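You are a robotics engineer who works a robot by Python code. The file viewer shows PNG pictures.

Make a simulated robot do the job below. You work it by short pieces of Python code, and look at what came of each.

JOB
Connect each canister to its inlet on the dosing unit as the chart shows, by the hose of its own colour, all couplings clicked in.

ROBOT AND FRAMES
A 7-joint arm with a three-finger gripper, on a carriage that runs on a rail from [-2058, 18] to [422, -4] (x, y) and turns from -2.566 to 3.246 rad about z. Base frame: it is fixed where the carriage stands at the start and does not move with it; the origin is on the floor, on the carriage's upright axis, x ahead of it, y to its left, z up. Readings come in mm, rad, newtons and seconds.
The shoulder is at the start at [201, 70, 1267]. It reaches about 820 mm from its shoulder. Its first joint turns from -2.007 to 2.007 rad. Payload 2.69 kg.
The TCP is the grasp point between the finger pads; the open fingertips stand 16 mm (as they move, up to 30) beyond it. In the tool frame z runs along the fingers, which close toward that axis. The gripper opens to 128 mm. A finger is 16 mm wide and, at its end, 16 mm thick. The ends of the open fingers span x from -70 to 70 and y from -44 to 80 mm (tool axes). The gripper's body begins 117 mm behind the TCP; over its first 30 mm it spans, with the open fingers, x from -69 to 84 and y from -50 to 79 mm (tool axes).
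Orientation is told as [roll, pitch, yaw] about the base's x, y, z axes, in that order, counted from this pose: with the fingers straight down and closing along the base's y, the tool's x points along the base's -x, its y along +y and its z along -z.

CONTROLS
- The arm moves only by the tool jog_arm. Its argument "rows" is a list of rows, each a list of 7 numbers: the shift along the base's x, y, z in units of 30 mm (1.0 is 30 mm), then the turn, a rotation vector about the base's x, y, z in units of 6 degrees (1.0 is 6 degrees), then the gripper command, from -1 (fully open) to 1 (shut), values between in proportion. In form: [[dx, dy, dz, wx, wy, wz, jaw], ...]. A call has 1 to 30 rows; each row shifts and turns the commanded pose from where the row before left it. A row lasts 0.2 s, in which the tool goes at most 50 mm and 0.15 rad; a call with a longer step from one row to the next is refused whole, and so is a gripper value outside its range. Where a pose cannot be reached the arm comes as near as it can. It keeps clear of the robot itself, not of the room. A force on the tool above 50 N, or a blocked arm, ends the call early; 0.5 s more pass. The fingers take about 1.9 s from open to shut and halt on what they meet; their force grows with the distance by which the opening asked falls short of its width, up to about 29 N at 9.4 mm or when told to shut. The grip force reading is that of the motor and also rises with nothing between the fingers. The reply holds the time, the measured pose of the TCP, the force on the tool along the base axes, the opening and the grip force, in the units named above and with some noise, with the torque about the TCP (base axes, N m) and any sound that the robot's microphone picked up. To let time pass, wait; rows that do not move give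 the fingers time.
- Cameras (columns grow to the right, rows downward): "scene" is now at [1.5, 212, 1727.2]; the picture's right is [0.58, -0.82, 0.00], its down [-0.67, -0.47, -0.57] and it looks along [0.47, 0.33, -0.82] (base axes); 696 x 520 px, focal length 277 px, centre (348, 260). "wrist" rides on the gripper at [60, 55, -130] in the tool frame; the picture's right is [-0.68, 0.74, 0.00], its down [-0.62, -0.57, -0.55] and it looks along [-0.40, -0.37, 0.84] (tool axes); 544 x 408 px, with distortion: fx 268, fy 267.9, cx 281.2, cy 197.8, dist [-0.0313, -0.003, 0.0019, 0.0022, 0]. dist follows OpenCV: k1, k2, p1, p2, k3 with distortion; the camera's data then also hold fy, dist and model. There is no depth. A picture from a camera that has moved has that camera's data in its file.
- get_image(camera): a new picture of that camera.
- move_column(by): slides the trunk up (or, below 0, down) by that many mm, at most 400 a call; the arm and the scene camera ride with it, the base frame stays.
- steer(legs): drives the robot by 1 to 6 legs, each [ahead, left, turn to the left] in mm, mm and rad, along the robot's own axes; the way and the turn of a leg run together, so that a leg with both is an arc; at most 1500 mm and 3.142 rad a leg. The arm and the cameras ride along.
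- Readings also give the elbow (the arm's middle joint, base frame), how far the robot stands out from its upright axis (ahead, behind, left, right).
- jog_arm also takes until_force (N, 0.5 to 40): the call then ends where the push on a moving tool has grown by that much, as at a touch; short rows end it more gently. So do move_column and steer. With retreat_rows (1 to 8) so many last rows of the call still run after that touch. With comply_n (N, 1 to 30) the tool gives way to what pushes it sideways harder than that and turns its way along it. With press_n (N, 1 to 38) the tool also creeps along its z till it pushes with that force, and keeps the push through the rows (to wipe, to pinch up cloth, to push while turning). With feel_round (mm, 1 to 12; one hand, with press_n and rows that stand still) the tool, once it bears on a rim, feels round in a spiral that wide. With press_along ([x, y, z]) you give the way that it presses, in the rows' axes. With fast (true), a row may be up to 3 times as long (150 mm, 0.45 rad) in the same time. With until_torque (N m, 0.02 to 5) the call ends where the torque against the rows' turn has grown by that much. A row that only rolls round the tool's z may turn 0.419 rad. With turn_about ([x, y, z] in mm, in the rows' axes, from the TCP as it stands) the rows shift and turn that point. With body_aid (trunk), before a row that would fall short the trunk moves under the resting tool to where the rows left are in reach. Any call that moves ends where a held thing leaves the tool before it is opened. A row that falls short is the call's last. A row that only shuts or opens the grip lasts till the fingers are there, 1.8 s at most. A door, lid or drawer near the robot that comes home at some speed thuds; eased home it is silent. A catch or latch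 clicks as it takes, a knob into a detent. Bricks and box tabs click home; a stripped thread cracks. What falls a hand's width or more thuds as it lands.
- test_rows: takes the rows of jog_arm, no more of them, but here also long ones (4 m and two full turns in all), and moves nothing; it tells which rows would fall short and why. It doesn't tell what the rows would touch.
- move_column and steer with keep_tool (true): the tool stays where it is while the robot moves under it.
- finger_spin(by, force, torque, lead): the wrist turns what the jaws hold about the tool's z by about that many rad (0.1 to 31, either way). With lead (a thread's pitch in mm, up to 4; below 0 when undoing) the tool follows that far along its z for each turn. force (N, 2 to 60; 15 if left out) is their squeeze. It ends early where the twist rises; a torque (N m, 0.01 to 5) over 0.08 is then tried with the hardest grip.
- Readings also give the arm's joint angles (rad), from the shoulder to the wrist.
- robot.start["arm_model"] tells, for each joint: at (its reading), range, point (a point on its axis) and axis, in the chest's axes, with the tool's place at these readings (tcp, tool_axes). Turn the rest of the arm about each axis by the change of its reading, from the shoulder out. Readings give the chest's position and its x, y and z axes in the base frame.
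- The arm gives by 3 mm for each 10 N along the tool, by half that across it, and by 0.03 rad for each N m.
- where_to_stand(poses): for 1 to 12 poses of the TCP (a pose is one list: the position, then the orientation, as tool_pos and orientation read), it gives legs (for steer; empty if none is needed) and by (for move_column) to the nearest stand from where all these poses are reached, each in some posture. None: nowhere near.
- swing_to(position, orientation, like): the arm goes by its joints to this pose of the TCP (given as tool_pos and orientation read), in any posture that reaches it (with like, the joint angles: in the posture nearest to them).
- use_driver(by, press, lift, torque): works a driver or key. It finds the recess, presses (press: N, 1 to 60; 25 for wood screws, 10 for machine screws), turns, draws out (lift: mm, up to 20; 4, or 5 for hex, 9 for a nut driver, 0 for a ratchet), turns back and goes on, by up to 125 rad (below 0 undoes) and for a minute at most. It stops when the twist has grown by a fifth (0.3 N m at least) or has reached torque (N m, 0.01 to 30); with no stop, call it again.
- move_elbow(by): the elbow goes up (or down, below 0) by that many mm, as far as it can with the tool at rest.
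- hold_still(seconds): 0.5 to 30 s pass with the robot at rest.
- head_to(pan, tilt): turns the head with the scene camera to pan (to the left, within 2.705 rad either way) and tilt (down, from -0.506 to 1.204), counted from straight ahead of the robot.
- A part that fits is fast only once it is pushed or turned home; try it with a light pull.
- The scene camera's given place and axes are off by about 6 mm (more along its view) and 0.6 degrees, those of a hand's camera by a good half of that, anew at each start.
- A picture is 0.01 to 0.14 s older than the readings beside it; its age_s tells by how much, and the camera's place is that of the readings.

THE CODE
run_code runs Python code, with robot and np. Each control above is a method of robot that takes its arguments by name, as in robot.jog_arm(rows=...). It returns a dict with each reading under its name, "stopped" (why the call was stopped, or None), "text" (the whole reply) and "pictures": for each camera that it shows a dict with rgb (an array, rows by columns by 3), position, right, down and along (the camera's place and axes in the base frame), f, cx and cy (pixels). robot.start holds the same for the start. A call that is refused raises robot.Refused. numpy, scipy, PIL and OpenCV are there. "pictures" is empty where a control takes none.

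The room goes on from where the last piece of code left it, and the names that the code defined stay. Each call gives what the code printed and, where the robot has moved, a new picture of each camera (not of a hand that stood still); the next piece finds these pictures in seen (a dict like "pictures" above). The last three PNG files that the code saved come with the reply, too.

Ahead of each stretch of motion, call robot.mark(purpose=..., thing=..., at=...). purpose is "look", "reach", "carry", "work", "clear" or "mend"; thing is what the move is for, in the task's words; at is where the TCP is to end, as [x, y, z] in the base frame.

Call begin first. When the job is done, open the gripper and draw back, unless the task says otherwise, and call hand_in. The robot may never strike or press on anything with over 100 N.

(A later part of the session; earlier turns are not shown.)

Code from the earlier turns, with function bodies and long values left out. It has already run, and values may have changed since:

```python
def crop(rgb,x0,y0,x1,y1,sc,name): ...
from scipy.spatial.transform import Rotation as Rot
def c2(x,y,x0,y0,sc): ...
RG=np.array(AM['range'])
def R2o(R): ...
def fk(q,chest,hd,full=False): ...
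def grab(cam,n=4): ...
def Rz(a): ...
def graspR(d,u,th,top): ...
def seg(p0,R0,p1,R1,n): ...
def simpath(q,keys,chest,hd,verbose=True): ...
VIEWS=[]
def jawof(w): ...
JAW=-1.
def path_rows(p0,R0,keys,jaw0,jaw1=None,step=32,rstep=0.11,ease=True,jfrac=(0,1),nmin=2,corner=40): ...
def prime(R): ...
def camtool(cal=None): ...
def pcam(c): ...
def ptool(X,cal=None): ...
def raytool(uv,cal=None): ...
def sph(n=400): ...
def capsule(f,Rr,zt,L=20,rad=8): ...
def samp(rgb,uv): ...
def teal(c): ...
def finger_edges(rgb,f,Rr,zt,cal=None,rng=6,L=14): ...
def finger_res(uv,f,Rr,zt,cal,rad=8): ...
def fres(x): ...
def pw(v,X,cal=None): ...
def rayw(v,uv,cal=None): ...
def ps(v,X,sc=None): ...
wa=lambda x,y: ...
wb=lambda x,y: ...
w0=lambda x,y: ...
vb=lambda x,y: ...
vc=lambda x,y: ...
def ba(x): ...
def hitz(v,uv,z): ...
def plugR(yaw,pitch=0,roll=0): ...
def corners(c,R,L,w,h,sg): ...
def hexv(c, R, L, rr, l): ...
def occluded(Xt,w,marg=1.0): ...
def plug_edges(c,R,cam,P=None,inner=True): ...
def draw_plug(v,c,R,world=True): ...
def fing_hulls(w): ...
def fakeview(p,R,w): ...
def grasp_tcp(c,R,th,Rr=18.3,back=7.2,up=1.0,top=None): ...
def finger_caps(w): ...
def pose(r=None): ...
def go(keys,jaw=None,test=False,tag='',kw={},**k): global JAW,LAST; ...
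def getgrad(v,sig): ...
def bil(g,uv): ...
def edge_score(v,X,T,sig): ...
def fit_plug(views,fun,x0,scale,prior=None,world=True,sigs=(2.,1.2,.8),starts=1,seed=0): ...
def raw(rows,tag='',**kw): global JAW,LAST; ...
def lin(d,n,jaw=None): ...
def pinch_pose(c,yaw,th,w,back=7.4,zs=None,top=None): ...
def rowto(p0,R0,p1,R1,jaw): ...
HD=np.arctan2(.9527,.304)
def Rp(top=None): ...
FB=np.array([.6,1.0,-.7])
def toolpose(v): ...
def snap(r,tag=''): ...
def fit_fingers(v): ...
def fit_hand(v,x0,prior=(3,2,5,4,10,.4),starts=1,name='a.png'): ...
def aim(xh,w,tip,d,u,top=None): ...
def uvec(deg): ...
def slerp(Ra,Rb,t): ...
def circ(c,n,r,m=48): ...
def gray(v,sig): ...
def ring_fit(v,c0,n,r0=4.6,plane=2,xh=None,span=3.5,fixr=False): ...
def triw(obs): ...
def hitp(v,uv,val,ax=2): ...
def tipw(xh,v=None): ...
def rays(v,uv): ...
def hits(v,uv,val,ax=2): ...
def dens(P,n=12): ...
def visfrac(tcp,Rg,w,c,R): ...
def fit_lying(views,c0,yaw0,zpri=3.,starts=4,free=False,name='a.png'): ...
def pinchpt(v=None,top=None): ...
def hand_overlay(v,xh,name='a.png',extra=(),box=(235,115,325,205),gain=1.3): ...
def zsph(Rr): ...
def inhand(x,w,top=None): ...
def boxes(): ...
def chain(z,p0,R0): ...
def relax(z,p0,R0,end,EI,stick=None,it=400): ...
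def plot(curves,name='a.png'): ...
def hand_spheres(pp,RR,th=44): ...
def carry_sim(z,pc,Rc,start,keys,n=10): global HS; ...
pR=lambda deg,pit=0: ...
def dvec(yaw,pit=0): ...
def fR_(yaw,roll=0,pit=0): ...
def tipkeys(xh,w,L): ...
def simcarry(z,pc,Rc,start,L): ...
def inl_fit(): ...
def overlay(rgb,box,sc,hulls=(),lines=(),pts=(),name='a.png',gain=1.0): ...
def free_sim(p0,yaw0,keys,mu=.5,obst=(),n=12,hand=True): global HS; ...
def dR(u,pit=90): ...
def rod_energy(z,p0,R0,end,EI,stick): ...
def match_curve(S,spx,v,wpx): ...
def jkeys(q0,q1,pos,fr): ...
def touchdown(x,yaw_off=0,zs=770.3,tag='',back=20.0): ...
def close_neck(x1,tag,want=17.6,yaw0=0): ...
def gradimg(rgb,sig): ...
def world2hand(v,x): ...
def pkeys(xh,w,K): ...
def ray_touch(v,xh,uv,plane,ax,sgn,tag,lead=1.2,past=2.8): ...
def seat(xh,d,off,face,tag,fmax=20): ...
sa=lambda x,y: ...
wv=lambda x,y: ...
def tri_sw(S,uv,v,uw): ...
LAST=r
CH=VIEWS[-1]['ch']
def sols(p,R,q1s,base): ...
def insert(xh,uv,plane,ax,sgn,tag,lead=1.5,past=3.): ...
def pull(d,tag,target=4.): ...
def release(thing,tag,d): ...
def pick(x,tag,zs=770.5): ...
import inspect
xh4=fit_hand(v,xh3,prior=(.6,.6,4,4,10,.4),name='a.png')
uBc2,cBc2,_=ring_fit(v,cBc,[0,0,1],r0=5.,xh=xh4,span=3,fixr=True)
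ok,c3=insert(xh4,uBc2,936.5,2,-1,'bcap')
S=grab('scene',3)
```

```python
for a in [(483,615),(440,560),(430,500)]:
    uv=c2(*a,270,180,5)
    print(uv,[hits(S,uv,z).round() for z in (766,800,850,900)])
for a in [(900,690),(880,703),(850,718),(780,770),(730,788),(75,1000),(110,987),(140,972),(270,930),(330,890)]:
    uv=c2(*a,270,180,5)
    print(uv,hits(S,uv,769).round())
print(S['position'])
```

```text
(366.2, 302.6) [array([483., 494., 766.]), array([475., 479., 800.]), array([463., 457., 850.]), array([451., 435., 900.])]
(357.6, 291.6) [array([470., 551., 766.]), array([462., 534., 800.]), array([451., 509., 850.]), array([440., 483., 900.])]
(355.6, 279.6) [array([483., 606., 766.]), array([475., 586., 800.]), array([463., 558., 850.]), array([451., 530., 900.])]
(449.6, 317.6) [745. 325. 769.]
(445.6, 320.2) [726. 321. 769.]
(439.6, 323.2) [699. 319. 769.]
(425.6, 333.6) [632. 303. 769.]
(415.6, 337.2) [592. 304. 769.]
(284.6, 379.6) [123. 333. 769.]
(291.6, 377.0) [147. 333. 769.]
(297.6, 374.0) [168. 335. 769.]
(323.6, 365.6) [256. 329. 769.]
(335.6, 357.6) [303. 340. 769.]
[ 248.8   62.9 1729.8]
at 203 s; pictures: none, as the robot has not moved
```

```python
v=VIEWS[-1]
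crop(v['rgb'],0,0,272,272,3.5,'a.png')
wpx=[(225,220),(200,223),(175,222),(155,214),(140,195),(127,175),(117,150),(113,120),(116,85),(122,50),(129,15),(133,0)]
spx=[c2(*a,270,180,5) for a in [(160,330),(210,308),(270,325),(330,350),(365,385),(395,440),(422,480),(435,550),(483,615)]]
match_curve(S,spx,v,wpx)
```

```text
[302. 246.] [([307.0, 652.0, 1016.0], 0.1)]
[312. 241.] [([341.0, 647.0, 1029.0], 0.2)]
[324. 245.] [([374.0, 623.0, 1024.0], 0.4)]
[336. 250.] [([408.0, 602.0, 1006.0], 1.9)]
[343. 257.] [([425.0, 584.0, 981.0], 0.3)]
[349. 268.] [([437.0, 560.0, 942.0], 2.2)]
[354. 276.] [([451.0, 544.0, 907.0], 0.2)]
[357. 290.] [([446.0, 505.0, 874.0], 35.9)]
[366. 303.] [([465.0, 461.0, 842.0], 85.1)]
at 203 s; pictures: a.png
```

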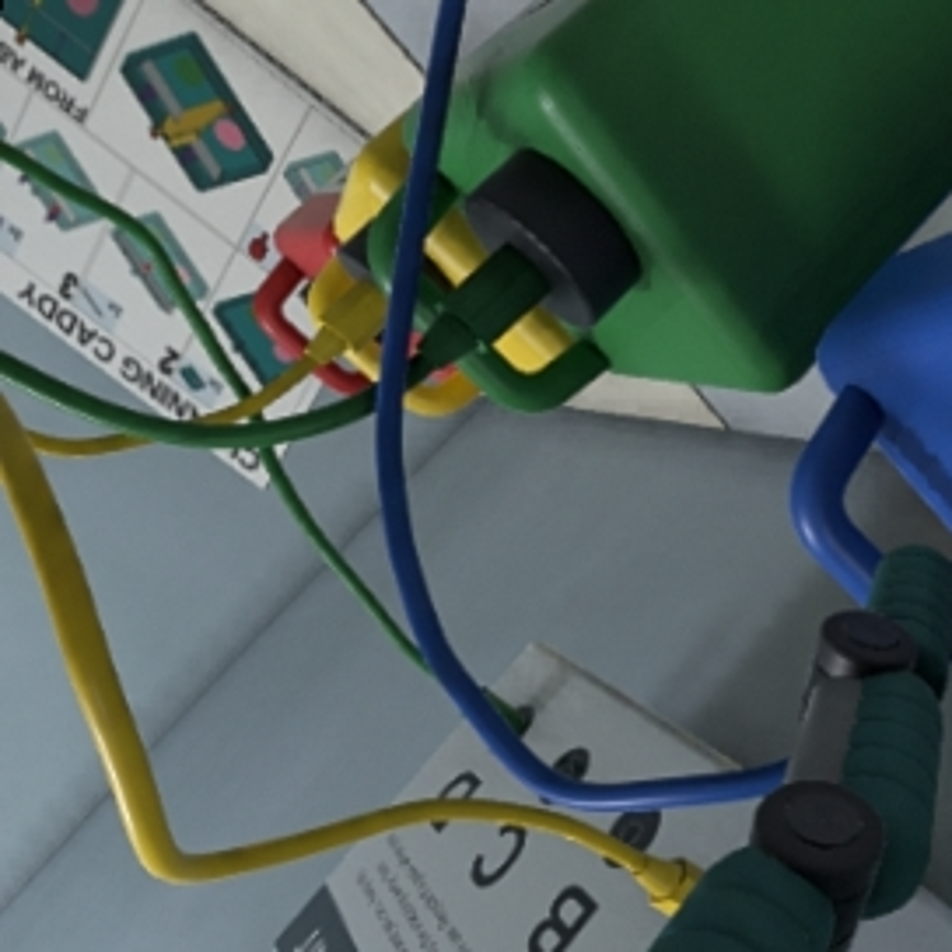

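```python
q=np.array(LAST['joint angles']);print(q,RG.T)
p,R,P,A=fk(q,CH+FB,HD,True);print(P.round())
for yaw in(-55,-35,-15,0):
    pp,RR=pinch_pose([550,400,770],np.radians(yaw),43,14,back=17.5,top=2)
    print(yaw,pp)
    for s in sols(pp,RR,[-.8,-.4,0,.4,.8],q):
        P=fk(s,CH+FB,HD,True)[2]
        print('   ',s.round(2),'d %.1f'%np.abs(s-q).sum(),'sh',P[2].round(),'el',P[3].round(),'wr',P[5].round())
```

```text
[-0.85 -0.1   1.41  0.96 -1.31  1.48  0.36] [[-1.95 -2.36 -0.31  0.03 -2.86 -2.86 -3.  ]
 [ 1.95  2.36  2.71  2.57  2.86  2.86  3.  ]]
[[ 419.   55. 1187.]
 [ 339.  190. 1267.]
 [ 339.  190. 1287.]
 [ 168.  423. 1300.]
 [ 122.  485. 1270.]
 [  57.  574. 1157.]
 [ 107.  593. 1111.]]
-55 [533.58 423.45 790.93]
    [-0.8   0.67  1.86  0.81 -0.99  1.41 -0.24] d 2.4 sh [ 345.  194. 1287.] el [ 392.  455. 1173.] wr [416. 591. 982.]
    [-0.4   0.12  1.78  1.04 -0.87  1.28 -0.05] d 2.2 sh [ 405.  211. 1287.] el [ 413.  485. 1192.] wr [416. 591. 982.]
    [ 0.   -0.44  1.81  0.95 -0.77  1.38 -0.05] d 2.7 sh [ 467.  205. 1287.] el [ 432.  473. 1185.] wr [416. 591. 982.]
-35 [526.55 416.42 790.93]
    [-0.8   0.53  1.72  1.3  -1.2   1.04  0.12] d 2.1 sh [ 345.  194. 1287.] el [ 356.  472. 1209.] wr [359. 534. 982.]
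    [-0.8   0.53  1.72  1.3   2.5  -1.04 -2.47] d 10.5 sh [ 345.  194. 1287.] el [ 356.  472. 1209.] wr [359. 534. 982.]
    [-0.4  -0.05  1.71  1.39 -1.05  1.    0.21] d 2.1 sh [ 405.  211. 1287.] el [ 365.  488. 1213.] wr [359. 534. 982.]
    [-0.4  -0.05  1.71  1.39  2.62 -1.   -2.4 ] d 10.4 sh [ 405.  211. 1287.] el [ 365.  488. 1213.] wr [359. 534. 982.]
    [ 0.   -0.63  1.73  1.27 -0.87  1.1   0.12] d 3.1 sh [ 467.  205. 1287.] el [ 380.  469. 1208.] wr [359. 534. 982.]
    [ 0.4  -1.13  1.82  0.91 -0.81  1.4  -0.1 ] d 3.8 sh [ 521.  174. 1287.] el [ 410.  420. 1182.] wr [359. 534. 982.]
-15 [522.35 407.41 790.93]
    [-0.8   0.42  1.69  1.65 -1.67  0.9   0.57] d 2.7 sh [ 345.  194. 1287.] el [ 324.  473. 1217.] wr [325. 460. 982.]
    [-0.8   0.42  1.69  1.65  1.95 -0.9  -2.1 ] d 9.6 sh [ 345.  194. 1287.] el [ 324.  473. 1217.] wr [325. 460. 982.]
    [-0.4  -0.22  1.7   1.68 -1.43  0.83  0.6 ] d 2.6 sh [ 405.  211. 1287.] el [ 319.  479. 1217.] wr [325. 460. 982.]
    [-0.4  -0.22  1.7   1.68  2.15 -0.83 -2.1 ] d 9.8 sh [ 405.  211. 1287.] el [ 319.  479. 1217.] wr [325. 460. 982.]
    [ 0.   -0.82  1.69  1.55 -1.11  0.88  0.4 ] d 3.3 sh [ 467.  205. 1287.] el [ 330.  450. 1217.] wr [325. 460. 982.]
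    [ 0.   -0.82  1.69  1.55  2.5  -0.88 -2.28] d 11.2 sh [ 467.  205. 1287.] el [ 330.  450. 1217.] wr [325. 460. 982.]
    [ 0.4  -1.31  1.73  1.26 -0.93  1.1   0.11] d 4.1 sh [ 521.  174. 1287.] el [ 364.  403. 1207.] wr [325. 460. 982.]
    [ 0.4  -1.31  1.73  1.26  2.81 -1.1  -2.44] d 12.6 sh [ 521.  174. 1287.] el [ 364.  403. 1207.] wr [325. 460. 982.]
    [ 0.8  -1.72  1.88  0.74 -0.95  1.49 -0.25] d 4.9 sh [ 560.  125. 1287.] el [ 409.  340. 1167.] wr [325. 460. 982.]
0 [521.38 400.   790.93]
    [-0.8   0.36  1.73  1.86 -2.12  1.    0.87] d 3.5 sh [ 345.  194. 1287.] el [ 307.  469. 1207.] wr [317. 400. 982.]
    [-0.8   0.35  1.73  1.86  1.56 -1.   -1.74] d 9.2 sh [ 345.  194. 1287.] el [ 307.  469. 1207.] wr [317. 400. 982.]
    [-0.4  -0.35  1.73  1.86 -1.82  0.84  0.94] d 3.6 sh [ 405.  211. 1287.] el [ 287.  463. 1207.] wr [317. 400. 982.]
    [-0.4  -0.35  1.73  1.86  1.76 -0.84 -1.76] d 9.4 sh [ 405.  211. 1287.] el [ 287.  463. 1207.] wr [317. 400. 982.]
    [ 0.   -0.96  1.7   1.73 -1.4   0.78  0.7 ] d 3.9 sh [ 467.  205. 1287.] el [ 296.  427. 1215.] wr [317. 400. 982.]
    [ 0.   -0.96  1.7   1.73  2.15 -0.78 -2.04] d 10.9 sh [ 467.  205. 1287.] el [ 296.  427. 1215.] wr [317. 400. 982.]
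    [ 0.4  -1.45  1.7   1.49 -1.11  0.92  0.33] d 4.2 sh [ 521.  174. 1287.] el [ 333.  382. 1216.] wr [317. 400. 982.]
    [ 0.4  -1.45  1.7   1.49  2.52 -0.92 -2.33] d 12.3 sh [ 521.  174. 1287.] el [ 333.  382. 1216.] wr [317. 400. 982.]
    [ 0.8  -1.83  1.76  1.14 -1.03  1.17 -0.02] d 4.9 sh [ 560.  125. 1287.] el [ 377.  332. 1199.] wr [317. 400. 982.]
    [ 0.8  -1.83  1.76  1.13  2.75 -1.17 -2.52] d 13.5 sh [ 560.  125. 1287.] el [ 377.  332. 1199.] wr [317. 400. 982.]
at 203 s; pictures: none, as the robot has not moved
```

```python
r=release('blue hose plug','bcap',[0,0,-1])
p,R=pose();zt=R[:,2]
TOP=2
Rh=graspR([np.cos(np.radians(-28)),np.sin(np.radians(-28)),0],[0,0,1],45,2)
q=np.array(LAST['joint angles'])
k1=p-zt*50
Rm=slerp(R,Rh,.45)
keys=[(k1,R),(np.array([250,505,1010.]),Rm),(np.array([425,430,900.]),Rh)]
simpath(q,[('k',a,b) for a,b in keys],CH+FB,HD)
go(keys,test=True)
```

```text
stopped=None | time_s=205.5 | tool_pos=[244.5, 640.2, 993.2] | orientation=[-0.871, -0.007, 1.921] | force=[-0.7, 0.7, 0.4] | torque=[0.03, 0.0, 0.01] | gripper_width=27.2 | finger_force=0.1 | joint angles=[-0.864, -0.106, 1.37, 0.976, -1.309, 1.52, 0.344]
   >> ["joints allow a turn about the tool's z of: [3.142, -3.316]"]
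   view 65 pose [243.69 642.07 991.7 ]
  k          [-0.92 -0.11  1.32  0.93 -1.31  1.64  0.25] err 0.000 rot 0 trav 0.4
  k          [-0.85 -0.19  1.07  1.52 -0.98  1.39  0.3 ] err 0.000 rot 20 trav 1.7
  k          [-0.6  -0.08  1.31  1.75 -0.92  0.99  0.19] err 0.000 rot 24 trav 1.5
14 rows; every row is in reach
at 206 s; pictures: scene, wrist
```

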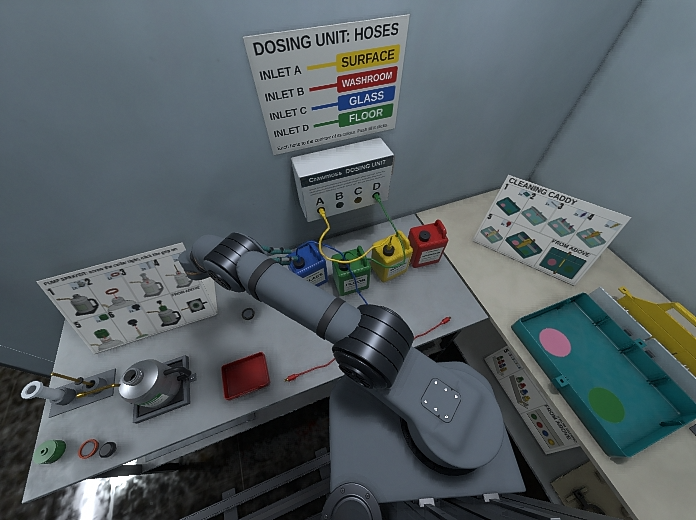

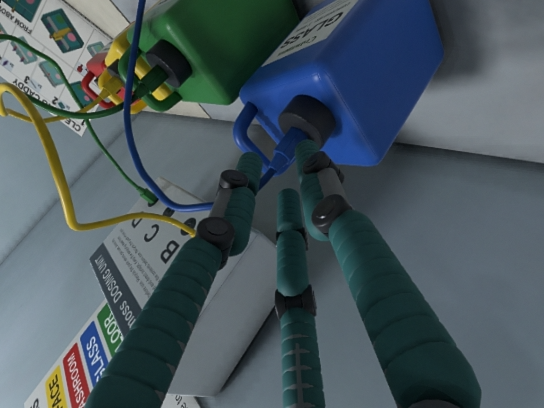

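```python
robot.mark(purpose='reach',thing='blue hose free plug',at=[425,430,900])
r=go(keys,tag='blue2 way')
```

```text
stopped=None | time_s=208.8 | tool_pos=[423.1, 429.9, 901.8] | orientation=[-0.462, 0.663, 1.966] | force=[-0.5, 0.0, -0.7] | torque=[0.02, -0.04, -0.04] | gripper_width=27.2 | finger_force=0.0 | joint angles=[-0.578, -0.119, 1.312, 1.731, -0.906, 1.012, 0.168]
   >> ["joints allow a turn about the tool's z of: [2.793, -3.142]"]
   view 66 err [-1.84  2.02  1.19] [-0.18 -0.1  -0.04] read-cam [-0.06 -2.12  0.61]
at 209 s; pictures: scene, wrist
```

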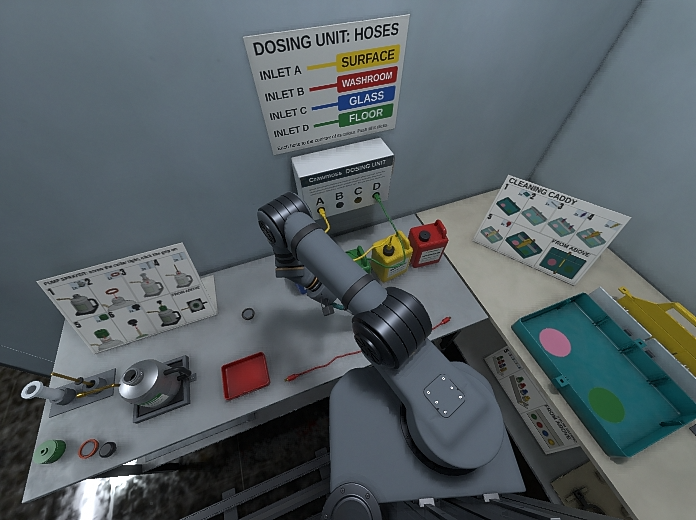

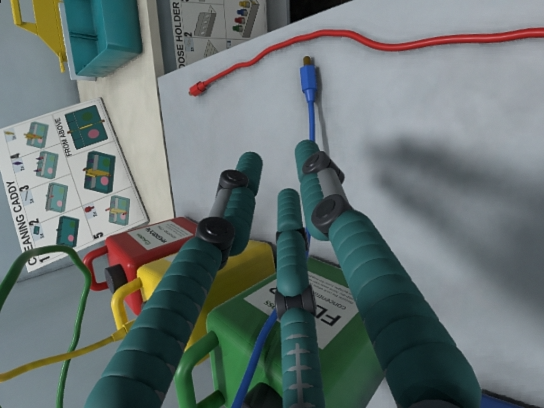

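```python
v=VIEWS[-1]
for uv in[(307,58),(308,77),(310,97),(312,120),(313,138),(308,240),(278,310),(255,355),(238,400),(196,90),(230,72),(320,33),(385,46),(530,34)]:
    print(uv,hitp(v,uv,769).round())
a=hitp(v,(307,58),770);b=hitp(v,(310,100),770);yw=np.arctan2(*(a-b)[1::-1]);print(np.degrees(yw))
xb=fit_lying([v],hitp(v,(308.5,79),770),yw,zpri=1.)
```

```text
(307, 58) [501. 323. 769.]
(308, 77) [501. 342. 769.]
(310, 97) [499. 363. 769.]
(312, 120) [497. 387. 769.]
(313, 138) [496. 406. 769.]
(308, 240) [507. 529. 769.]
(278, 310) [567. 657. 769.]
(255, 355) [633. 780. 769.]
(238, 400) [706. 944. 769.]
(196, 90) [726. 323. 769.]
(230, 72) [634. 313. 769.]
(320, 33) [484. 303. 769.]
(385, 46) [418. 330. 769.]
(530, 34) [322. 343. 769.]
-86.56810881294618
plug [499.61 344.49 769.95] yaw -84.0 roll 0.3 pitch 0.7 score 4.10
at 209 s; pictures: a.png
```

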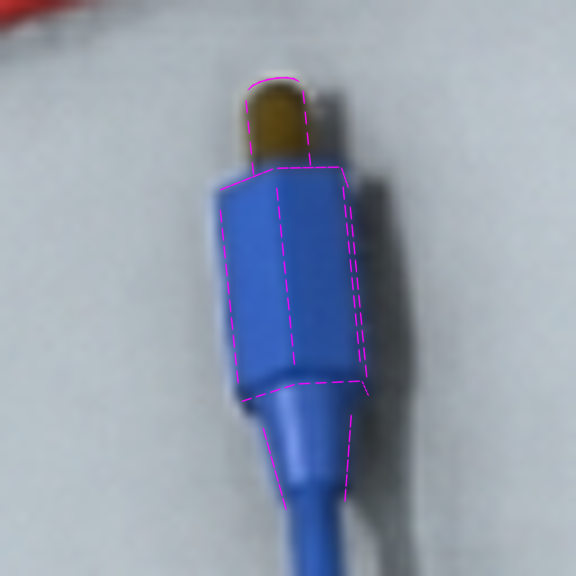

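```python
print([ (R_,round(float(zsph(R_)),1)) for R_ in(14,20.3,25,29.4,35)],jawof(44),jawof(22))
def cagepose(c,yaw,zs,Rr):
    Rg=graspR([np.cos(yaw+np.radians(30)),np.sin(yaw+np.radians(30)),0],[0,0,1],90,2)
    pp=np.array([c[0],c[1],zs+zsph(Rr)])+plugR(yaw)[:,1]*4.0
    return pp,Rg
q=np.array(LAST['joint angles'])
pA,RA=cagepose(xb[:3],xb[3],770.5+22,29.4)
pB,RB=cagepose([545,387],np.radians(-25),773.5,20.3)
pC,RC=pinch_pose([545,387,770],np.radians(-25),43,26,back=30,zs=795,top=2)
qq,_=simpath(q,[('hover',pA,RA),('down',pA-[0,0,22],RA),('turn',pB,RB),('up',pB+[0,0,22],RB),('grasp',pC,RC)],CH+FB,HD)
qa,_=simpath(q,[('hover',pA,RA)],CH+FB,HD,verbose=False);print(fk(qa,CH+FB,HD,True)[2].round())
print(fk(qq,CH+FB,HD,True)[2].round())
go([(pA+[-8,8,25],slerp(pose()[1],RA,.85)),(pA,RA)],jaw=jawof(44),test=True)
```

```text
[(14, 20.7), (20.3, 21.7), (25, 22.0), (29.4, 22.1), (35, 22.1)] 0.3125 0.65625
  hover      [ 1.42 -1.95  1.31  1.83 -1.71  0.    1.83] err 0.000 rot 52 trav 8.3
  down       [ 1.43 -1.96  1.39  1.76 -1.71  0.    1.83] err 0.000 rot 0 trav 0.2
  turn       [ 1.18 -1.58  1.38  1.77 -2.29  0.    1.25] err 0.000 rot 59 trav 1.8
  up         [ 1.16 -1.56  1.3   1.84 -2.29  0.    1.25] err 0.000 rot 0 trav 0.2
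  grasp      [-0.34 -0.28  1.6   1.67 -1.14  0.86  0.43] err 0.000 rot 55 trav 6.6
[[ 419.   55. 1187.]
 [ 574.   31. 1267.]
 [ 574.   31. 1287.]
 [ 511.  311. 1328.]
 [ 504.  345. 1253.]
 [ 504.  345. 1095.]
 [ 504.  345. 1025.]]
[[ 419.   55. 1187.]
 [ 414.  212. 1267.]
 [ 414.  212. 1287.]
 [ 326.  484. 1244.]
 [ 318.  509. 1166.]
 [ 324.  490. 1009.]
 [ 370.  468.  961.]]
11 rows; every row is in reach
at 209 s; pictures: scene, wrist
```

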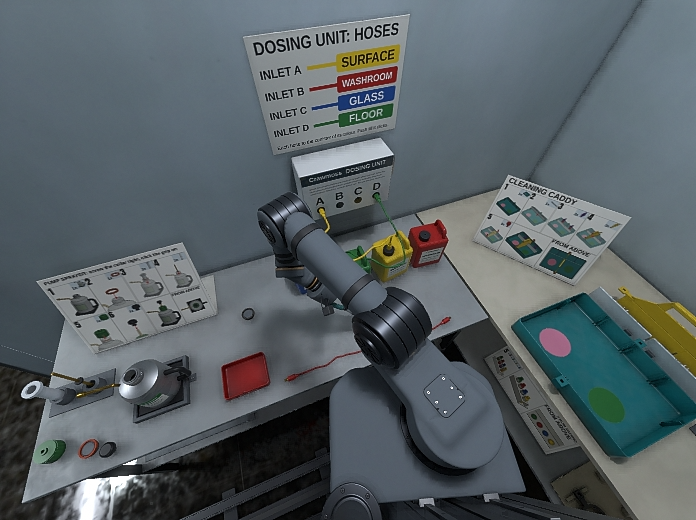

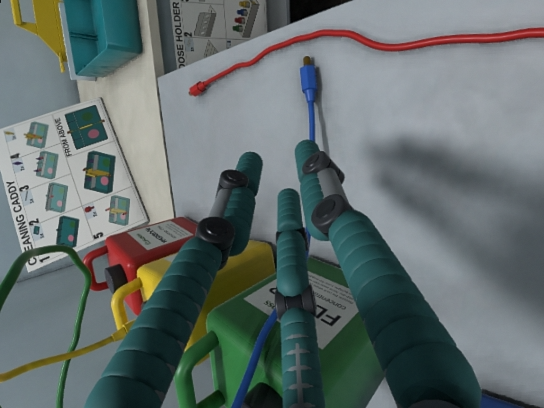

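```python
qn=xb[:3]-plugR(xb[3])[:,0]*19.
yw0=np.radians(-42)
pH,RH=pinch_pose(qn,yw0,43,46,back=0,zs=795,top=2)
q=np.array(LAST['joint angles'])
qq,_=simpath(q,[('hover',pH,RH)],CH+FB,HD);print(fk(qq,CH+FB,HD,True)[2].round())
robot.mark(purpose='reach',thing='blue hose free plug',at=[float(a) for a in pH-[0,0,24]])
r=go([(pH,RH)],jaw=jawof(46),step=26,tag='blue2 hover')
v=VIEWS[-1]
xb=fit_lying([v],xb[:3],xb[3],zpri=1.5)
print(pinchpt())
```

```text
hover      [-0.45 -0.05  1.59  1.65 -0.94  0.87  0.38] err 0.000 rot 14 trav 0.9
[[ 419.   55. 1187.]
 [ 398.  211. 1267.]
 [ 398.  211. 1287.]
 [ 344.  492. 1248.]
 [ 338.  519. 1170.]
 [ 341.  504. 1012.]
 [ 379.  470.  965.]]
stopped=None | time_s=210.7 | tool_pos=[491.7, 364.3, 821.9] | orientation=[-0.495, 0.686, 1.709] | force=[0.6, -0.4, 0.3] | torque=[0.01, 0.0, 0.02] | gripper_width=45.8 | finger_force=0.1 | joint angles=[-0.443, -0.065, 1.593, 1.648, -0.932, 0.867, 0.382]
   >> ["joints allow a turn about the tool's z of: [2.618, -3.316]"]
   view 67 err [-0.18 -0.89 -1.42] [-0.14 -0.03  0.27] read-cam [-1.54 -1.99  1.85]
plug [501.53 344.86 769.47] yaw -86.5 roll -1.5 pitch 0.2 score 4.63
[497.35 362.58 793.83]
at 211 s; pictures: scene, wrist, a.png
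```

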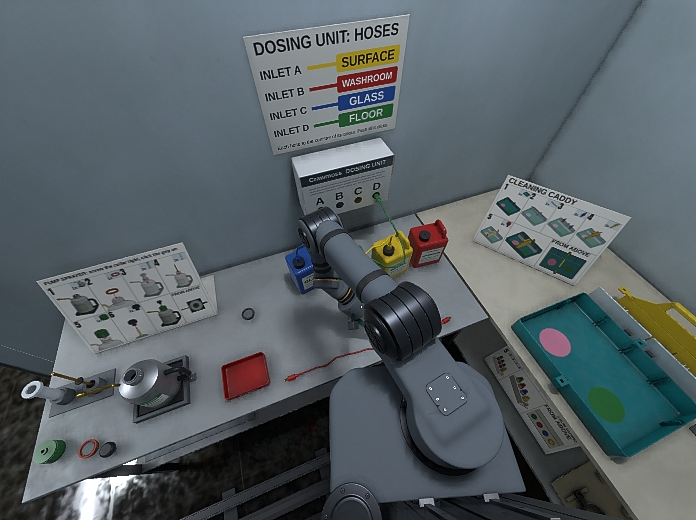

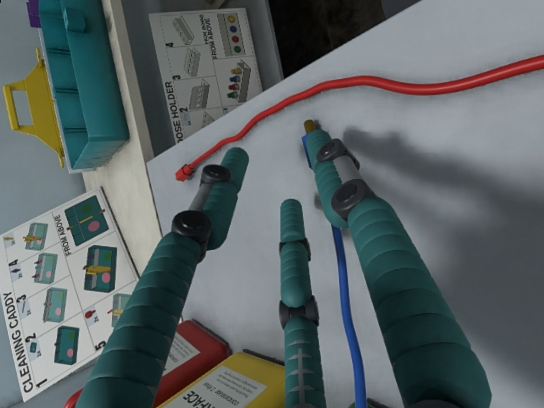

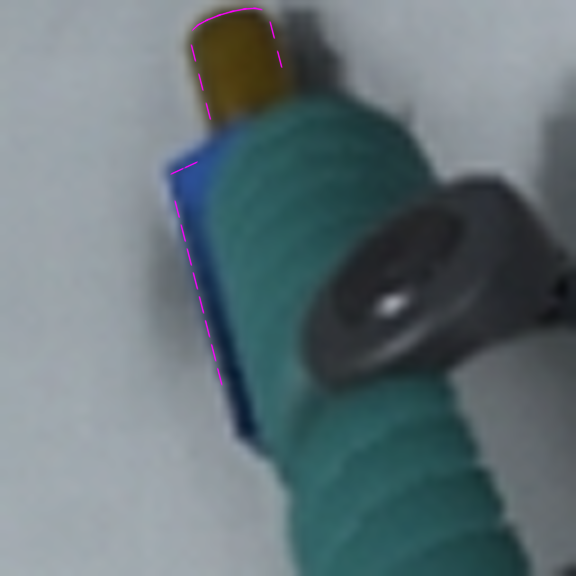

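```python
Rq=plugR(xb[3]);qn=xb[:3]-Rq[:,0]*19.5-Rq[:,1]*2.3
d=np.r_[qn[:2],773.]-pinchpt()
r=raw(lin(d,4)+lin([0,0,-6],7),'blue2 fork down',until_force=2.5)
print(pinchpt())
v=VIEWS[-1]
xb1=fit_lying([v],np.r_[xb[:2],pinchpt()[2]],xb[3],zpri=.5)
print((xb1[:3]-pinchpt())@plugR(xb1[3]))
```

```text
stopped=stopped in row 9: the force on the tool changed by as much as was asked; the commanded pose now lies on the row's line, as far along as the tool got | time_s=212.9 | tool_pos=[494.2, 366.9, 798.5] | orientation=[-0.493, 0.687, 1.71] | force=[-0.5, -0.2, -0.1] | torque=[0.02, 0.02, 0.0] | gripper_width=45.8 | finger_force=0.0 | joint angles=[-0.44, -0.061, 1.677, 1.539, -0.93, 0.888, 0.356]
   >> ["joints allow a turn about the tool's z of: [2.618, -3.316]", "stopped in row 9: the force on the tool changed by as much as was asked; the commanded pose now lies on the row's line, as far along as the tool got"]
   view 68 pose [495.41 368.67 796.16]
[499.51 365.02 769.93]
plug [500.87 344.62 769.58] yaw -84.4 roll -0.4 pitch 1.1 score 3.84
[20.44 -0.64 -0.35]
at 213 s; pictures: scene, wrist, a.png
```

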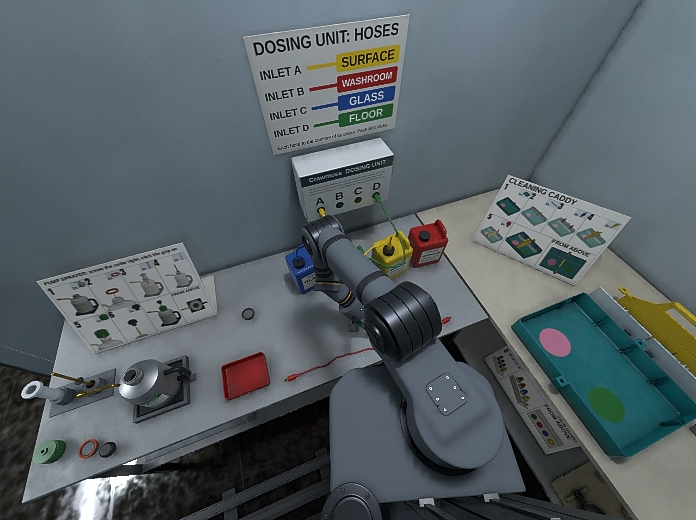

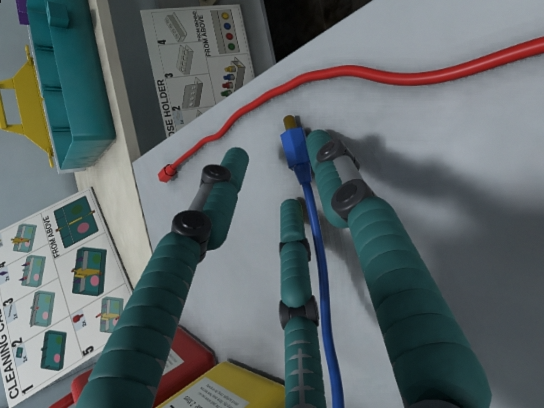

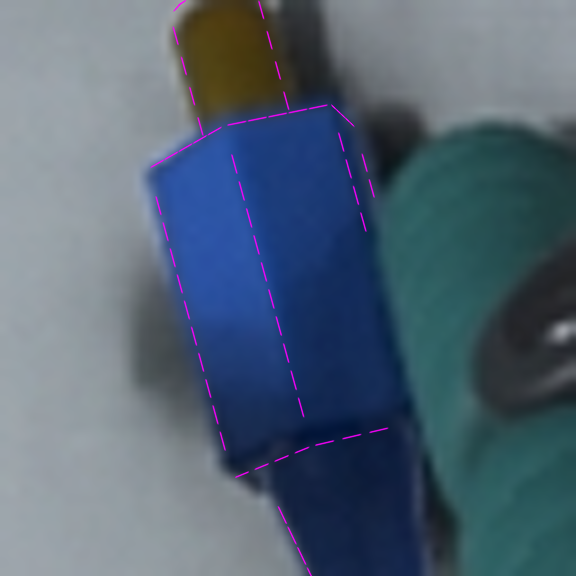

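```python
def rows_from(poses,jaws):
    p,R=pose();rows=[]
    for (p1,R1),j in zip(poses,jaws):
        rows.append([*((p1-p)/30),*(Rot.from_matrix(R1@R.T).as_rotvec()/np.radians(6)),j]);p,R=p1,R1
    return [[float(a) for a in r_] for r_ in rows]
q0=pinchpt();q1=np.array([520,391,771.3])
ws=[42,37.5,33,28.5,24,20,20,20,20,20];f=[.0,.03,.09,.18,.31,.47,.64,.8,.93,1.]
poses=[]
for w_,f_ in zip(ws,f):
    c=q0+(q1-q0)*f_;poses.append(pinch_pose(c,np.radians(-42+34*f_),43,w_,back=0,zs=771.3,top=2))
rows=rows_from(poses,[jawof(a) for a in ws])
print(robot.test_rows(rows=rows)['text'])
robot.mark(purpose='work',thing='blue hose free plug, turned on the bench to a heading that can be gripped',at=[float(a) for a in poses[-1][0]])
r=raw(rows,'blue2 fork turn')
print(pinchpt())
v=VIEWS[-1]
crop(v['rgb'],215,90,365,240,6,'b.png')
```

```text
every row is in reach
stopped=None | time_s=215.4 | tool_pos=[507.7, 390.7, 794.3] | orientation=[-0.49, 0.684, 2.297] | force=[0.2, 0.0, -0.7] | torque=[-0.01, 0.05, -0.04] | gripper_width=20.0 | finger_force=0.0 | joint angles=[-0.36, -0.414, 1.7, 1.789, -1.513, 0.778, 0.787]
   >> ["joints allow a turn about the tool's z of: [3.665, -3.84]"]
   view 69 pose [509.46 392.19 793.26]
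[519.2  390.78 771.73]
at 215 s; pictures: scene, wrist, b.png
```

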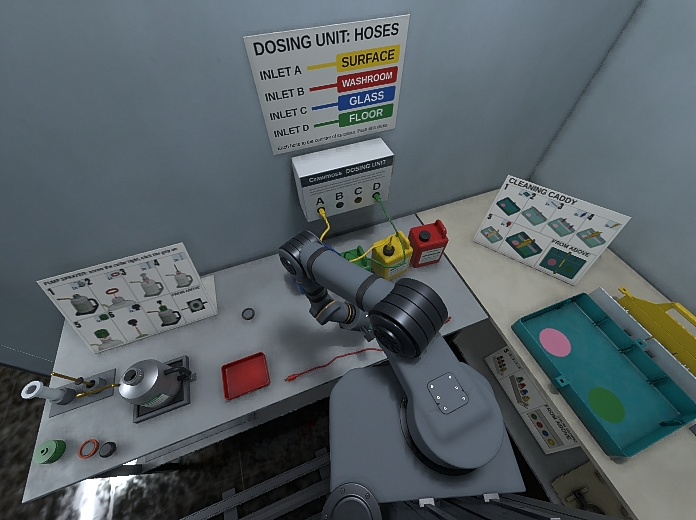

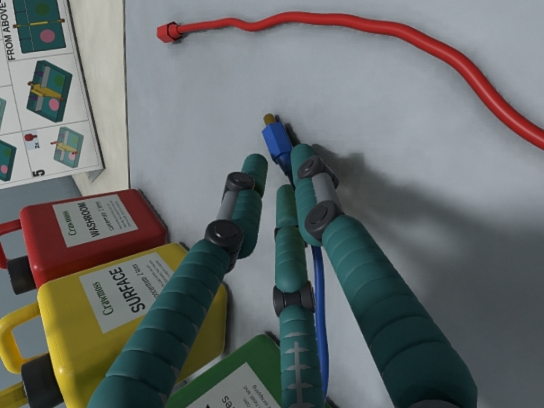

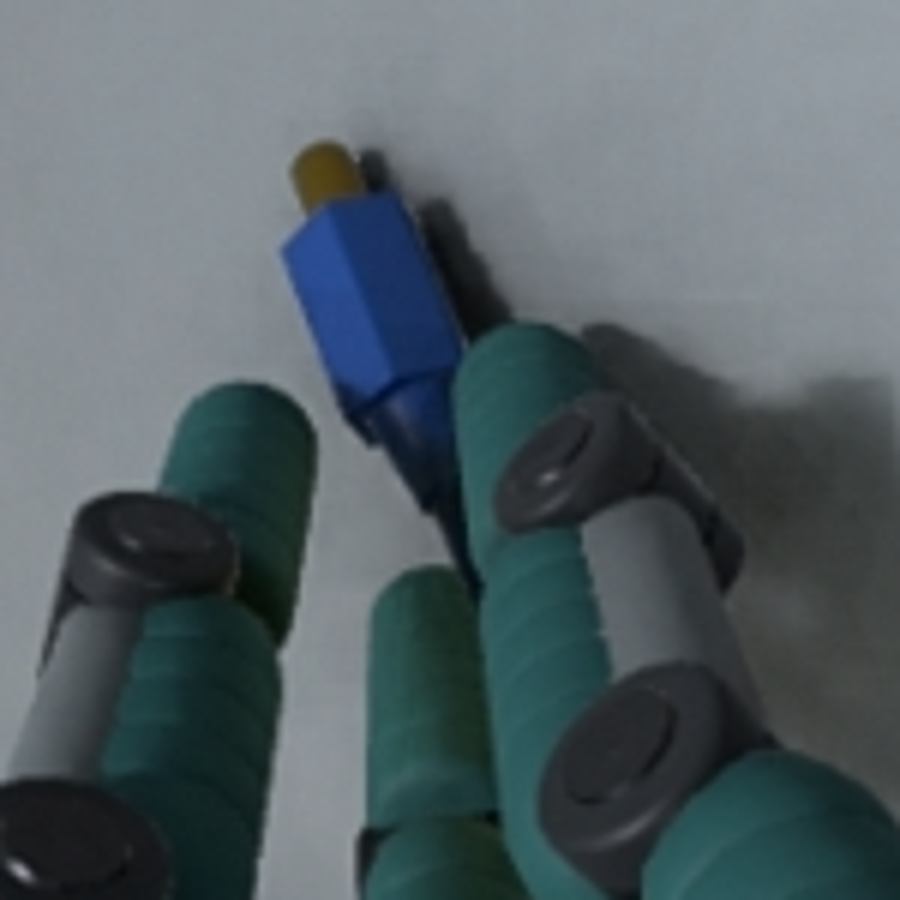

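```python
a=hitp(v,c2(325,165,215,90,6),770);b=hitp(v,c2(440,500,215,90,6),770);yw=np.arctan2(*(a-b)[1::-1]);print(a,b,np.degrees(yw))
xb2=fit_lying([v],hitp(v,c2(375,310,215,90,6),770),yw,zpri=1.,free=True)
print((xb2[:3]-pinchpt())@plugR(xb2[3]))
for uv in[(317,250),(320,300),(325,380)]:print(hitp(v,uv,767).round())
```

```text
[555.52 361.66 770.  ] [526.71 392.27 770.  ] -46.73365480975627
plug [540.62 375.63 770.53] yaw -36.8 roll 3.3 pitch 6.5 score 4.08
[26.23  0.68 -1.19]
[488. 434. 767.]
[473. 469. 767.]
[446. 531. 767.]
at 215 s; pictures: a.png
```

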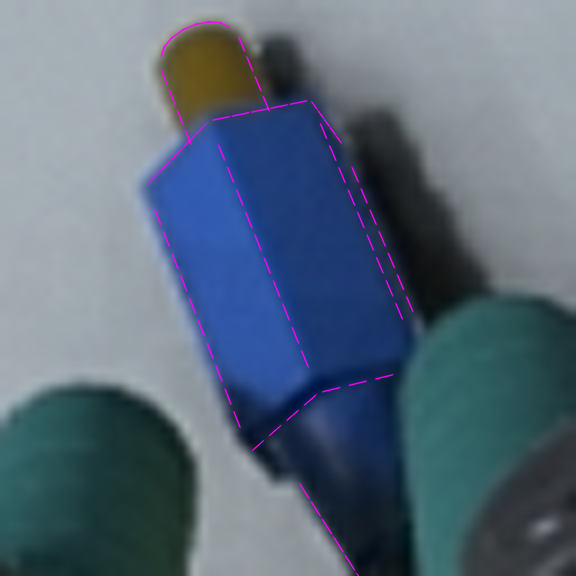

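```python
xb3=fit_lying([v],xb2[:3],np.radians(-44),zpri=1.,free=False,name='b.png')
print((xb3[:3]-pinchpt())@plugR(xb3[3]))
for uv in[(317,250),(320,300),(325,380)]:print([hitp(v,uv,z).round() for z in (770,790,820)])
S=grab('scene',2);crop(S['rgb'],270,200,440,370,5,'c.png')
```

```text
plug [542.44 375.93 769.09] yaw -40.7 roll 3.9 pitch 1.5 score 3.78
[27.3   3.9  -2.64]
[array([487., 431., 770.]), array([476., 416., 790.]), array([461., 392., 820.])]
[array([472., 466., 770.]), array([464., 445., 790.]), array([452., 414., 820.])]
[array([445., 527., 770.]), array([441., 497., 790.]), array([435., 452., 820.])]
at 216 s; pictures: b.png, c.png
```

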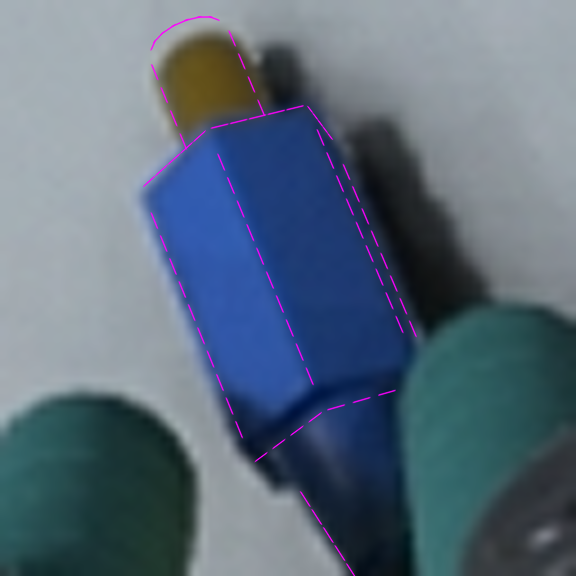

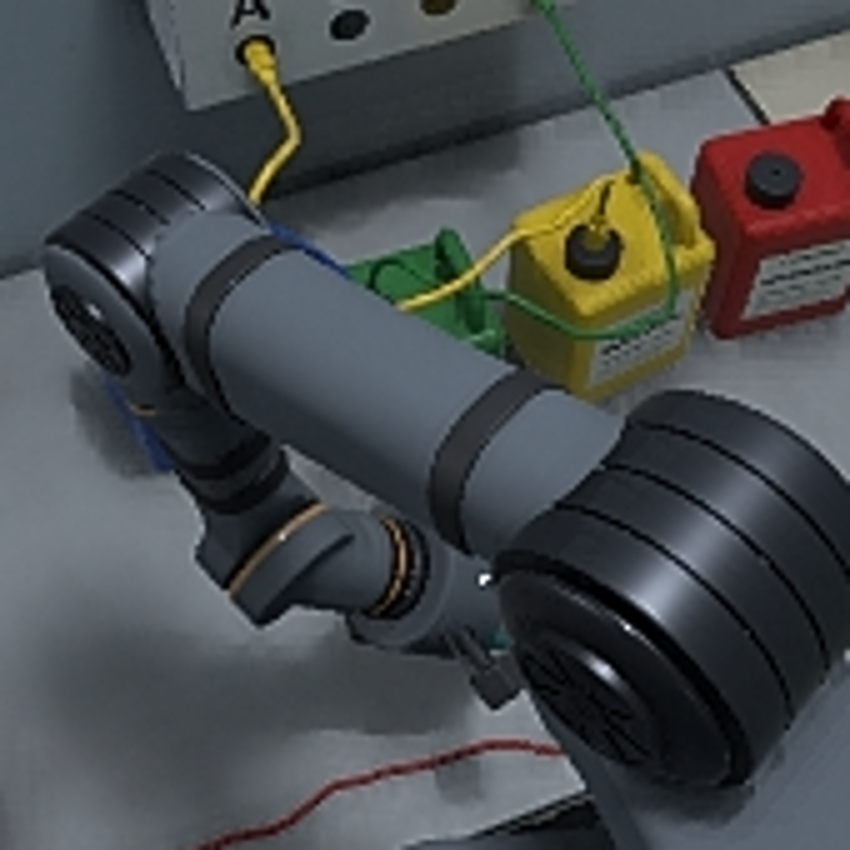

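```python
q0=pinchpt();q1=xb2[:3]-plugR(xb2[3])[:,0]*20.5
ws=[20,20,20,23.5,27,27,27];f=[.06,.2,.4,.6,.8,.94,1.];g=[0,0,.1,.3,.6,.88,1]
poses=[pinch_pose(q0+(q1-q0)*g_,np.radians(-8-29*f_),43,w_,back=0,zs=771.4,top=2) for w_,f_,g_ in zip(ws,f,g)]
rows=rows_from(poses,[jawof(a) for a in ws])
print(robot.test_rows(rows=rows)['text'])
robot.mark(purpose='reach',thing='blue hose free plug',at=[float(a) for a in poses[-1][0]])
r=raw(rows,'blue2 align')
print(pinchpt())
v=VIEWS[-1]
xb4=fit_lying([v],xb2[:3],xb2[3],zpri=1.,free=True)
print((xb4[:3]-pinchpt())@plugR(xb4[3]))
```

```text
every row is in reach
stopped=None | time_s=217.4 | tool_pos=[517.9, 389.4, 795.1] | orientation=[-0.491, 0.689, 1.793] | force=[0.5, 0.4, -0.2] | torque=[-0.03, 0.0, 0.03] | gripper_width=27.1 | finger_force=0.0 | joint angles=[-0.396, -0.086, 1.689, 1.484, -1.018, 0.934, 0.304]
   >> ["joints allow a turn about the tool's z of: [2.618, -3.316]"]
   view 70 pose [517.18 391.92 794.43]
[524.14 386.62 771.64]
plug [543.23 377.94 770.13] yaw -28.0 roll 6.5 pitch 3.9 score 2.30
[20.94  1.28 -1.51]
at 217 s; pictures: scene, wrist, a.png
```

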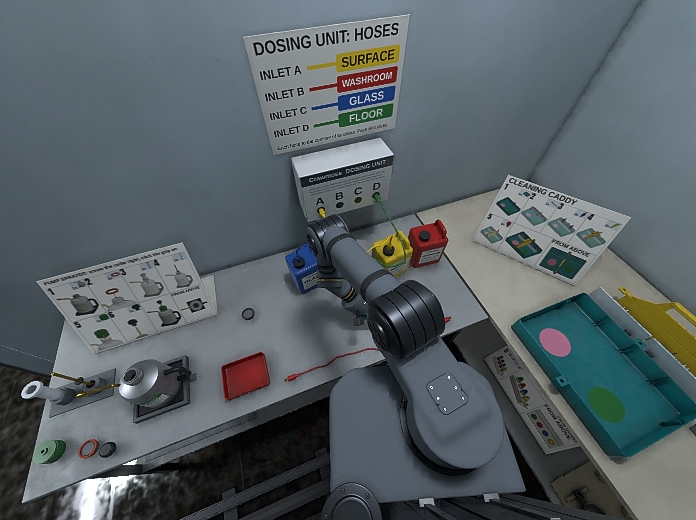

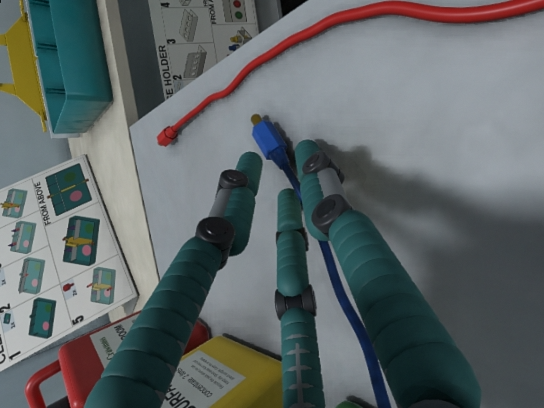

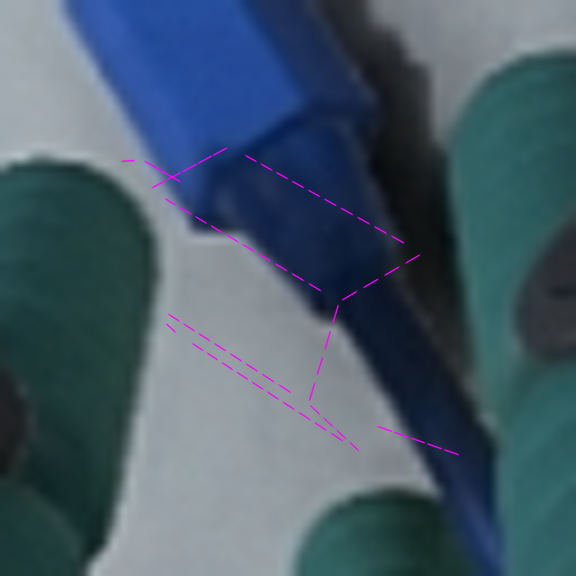

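```python
a=hitp(v,(255.5,118.5),770);b=hitp(v,(284,165),771);yw=np.arctan2(*(a-b)[1::-1]);print(a,b,np.degrees(yw))
xb4=fit_lying([v],hitp(v,(267.5,139),770),yw,zpri=1.,free=True)
print((xb4[:3]-pinchpt())@plugR(xb4[3]))
for uv in[(292,177),(325,245),(340,290),(365,340),(385,400)]:print([hitp(v,uv,z).round() for z in (768,790,820)])
```

```text
[558.72 340.09 770.  ] [535.28 377.77 771.  ] -58.11771779975414
plug [547.82 357.63 770.57] yaw -54.9 roll -20.4 pitch 4.7 score 3.72
[37.33  2.73 -1.07]
[array([532., 387., 768.]), array([512., 386., 790.]), array([484., 384., 820.])]
[array([511., 434., 768.]), array([494., 425., 790.]), array([471., 413., 820.])]
[array([504., 464., 768.]), array([488., 451., 790.]), array([466., 432., 820.])]
[array([490., 495., 768.]), array([476., 476., 790.]), array([457., 451., 820.])]
[array([480., 534., 768.]), array([468., 509., 790.]), array([451., 475., 820.])]
at 217 s; pictures: a.png
```

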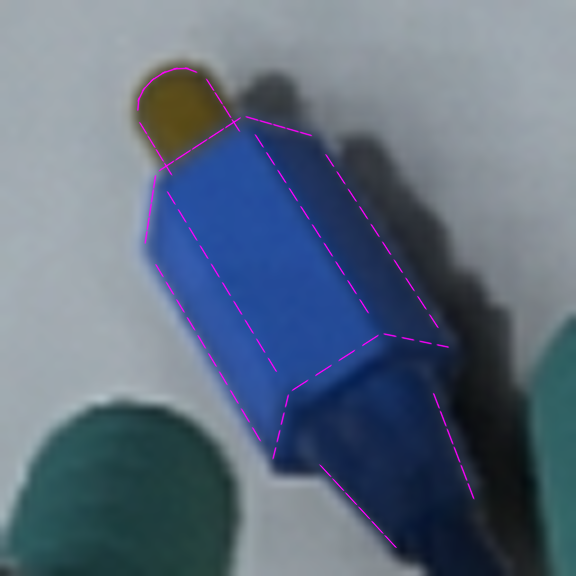

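```python
q0=pinchpt();q1=xb4[:3]-plugR(xb4[3])[:,0]*20.
f=[.12,.4,.7,.92,1.]
poses=[pinch_pose(q0+(q1-q0)*f_,np.radians(-37-10*f_),43,27,back=0,zs=771.4-.4*f_,top=2) for f_ in f]
rows=rows_from(poses,[JAW]*5)
q=np.array(LAST['joint angles']);qq,_=simpath(q,[('k',*poses[-1])],CH+FB,HD);print(fk(qq,CH+FB,HD,True)[2].round())
robot.mark(purpose='reach',thing='blue hose free plug',at=[float(a) for a in poses[-1][0]])
r=raw(rows,'blue2 neck',until_force=4)
print(pinchpt())
v=VIEWS[-1]
xb5,sc=fit_plug([v],lambda x:(x[:3],plugR(x[3],x[5],x[4])),xb4,[1,1,1,.03,.08,.02],prior=np.array([8,8,1,.2,.4,.15]),starts=4)
print(xb5[:3],np.degrees(xb5[3:]),sc,(xb5[:3]-pinchpt())@plugR(xb5[3]))
overlay(v['rgb'],(235,110,325,200),9,[],draw_plug(v,xb5[:3],plugR(xb5[3],xb5[5],xb5[4])),name='a.png',gain=1.3)
```

```text
k          [-0.35 -0.02  1.69  1.44 -0.93  0.97  0.26] err 0.000 rot 10 trav 0.3
[[ 419.   55. 1187.]
 [ 412.  212. 1267.]
 [ 412.  212. 1287.]
 [ 393.  492. 1218.]
 [ 391.  528. 1143.]
 [ 391.  530.  985.]
 [ 426.  493.  937.]]
stopped=None | time_s=218.8 | tool_pos=[530.0, 379.8, 794.8] | orientation=[-0.495, 0.679, 1.616] | force=[-0.3, -0.4, 0.3] | torque=[0.03, 0.01, 0.01] | gripper_width=27.1 | finger_force=0.1 | joint angles=[-0.353, -0.03, 1.689, 1.442, -0.934, 0.963, 0.265]
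   >> ["joints allow a turn about the tool's z of: [2.793, -3.142]"]
   view 71 pose [530.21 381.71 794.44]
[536.17 375.52 771.6 ]
[547.49 359.18 771.01] [-56.33 -21.28   4.1 ] 3.8405028089771327 [19.87  0.36 -0.59]
at 219 s; pictures: scene, wrist, a.png
```

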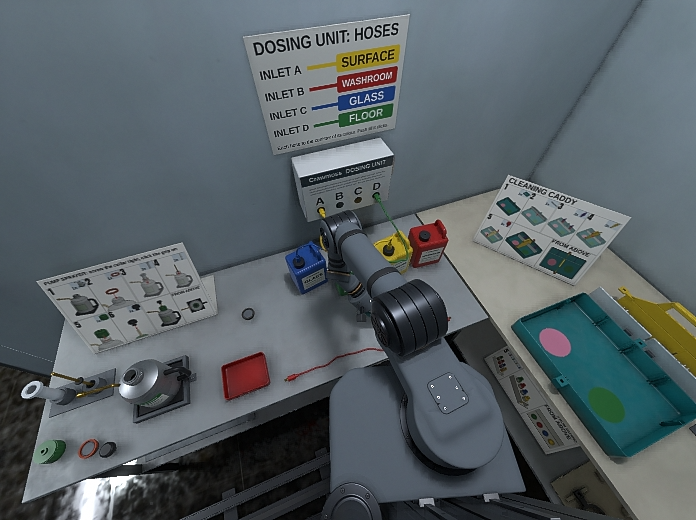

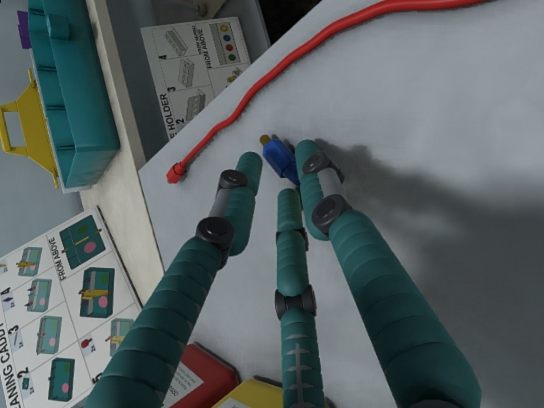

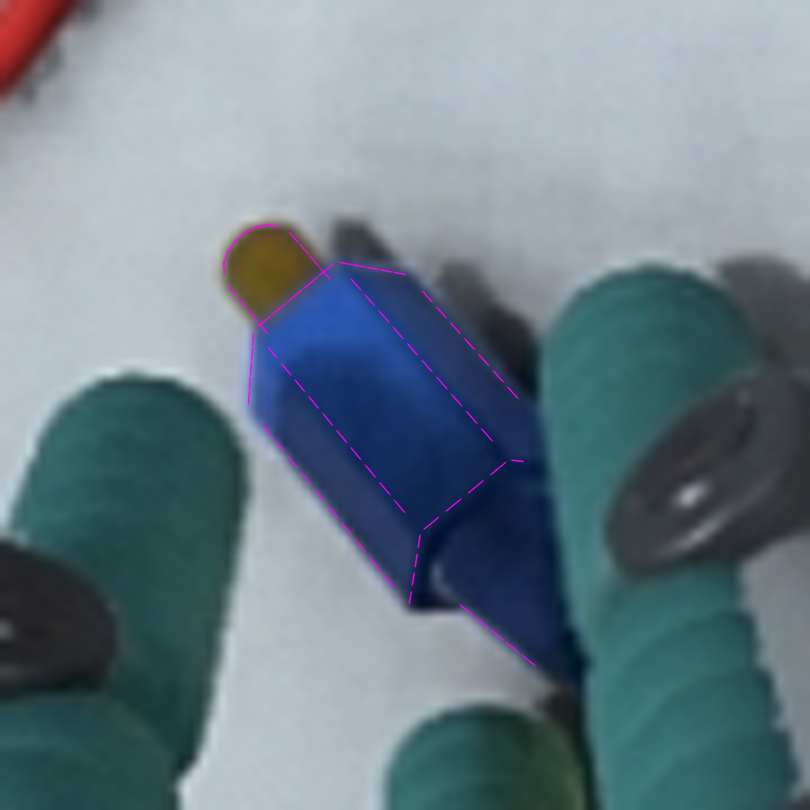

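```python
robot.mark(purpose='reach',thing='blue hose free plug',at=[float(a) for a in pose()[0]-[0,0,2]])
xh=close_neck(xb5,'blue2 pinched',want=18.2,yaw0=-7)
w=VIEWS[-1]['w'];print(w,xh,tipw(xh))
```

```text
stopped=None | time_s=220.4 | tool_pos=[529.6, 379.8, 793.6] | orientation=[-0.495, 0.682, 1.618] | force=[0.2, 0.1, -0.5] | torque=[0.01, 0.03, 0.03] | gripper_width=14.0 | finger_force=28.2 | joint angles=[-0.351, -0.028, 1.7, 1.426, -0.932, 0.97, 0.258]
   >> ['mean force: [0.11, -0.63, -0.35]', "joints allow a turn about the tool's z of: [2.793, -3.142]"]
   view 72 pose [531.24 381.19 791.94]
hand fit back,h,theta,yaw,roll,lat [ 19.35   0.77  39.06  -5.41 -23.63  -0.13] score 3.71 tip(tool) [19.96 -6.65 53.8 ]
14.0 [ 19.35   0.77  39.06  -5.41 -23.63  -0.13] (array([564.58, 339.31, 770.24]), array([ 0.61, -0.79, -0.07]))
at 220 s; pictures: scene, wrist, a.png
```

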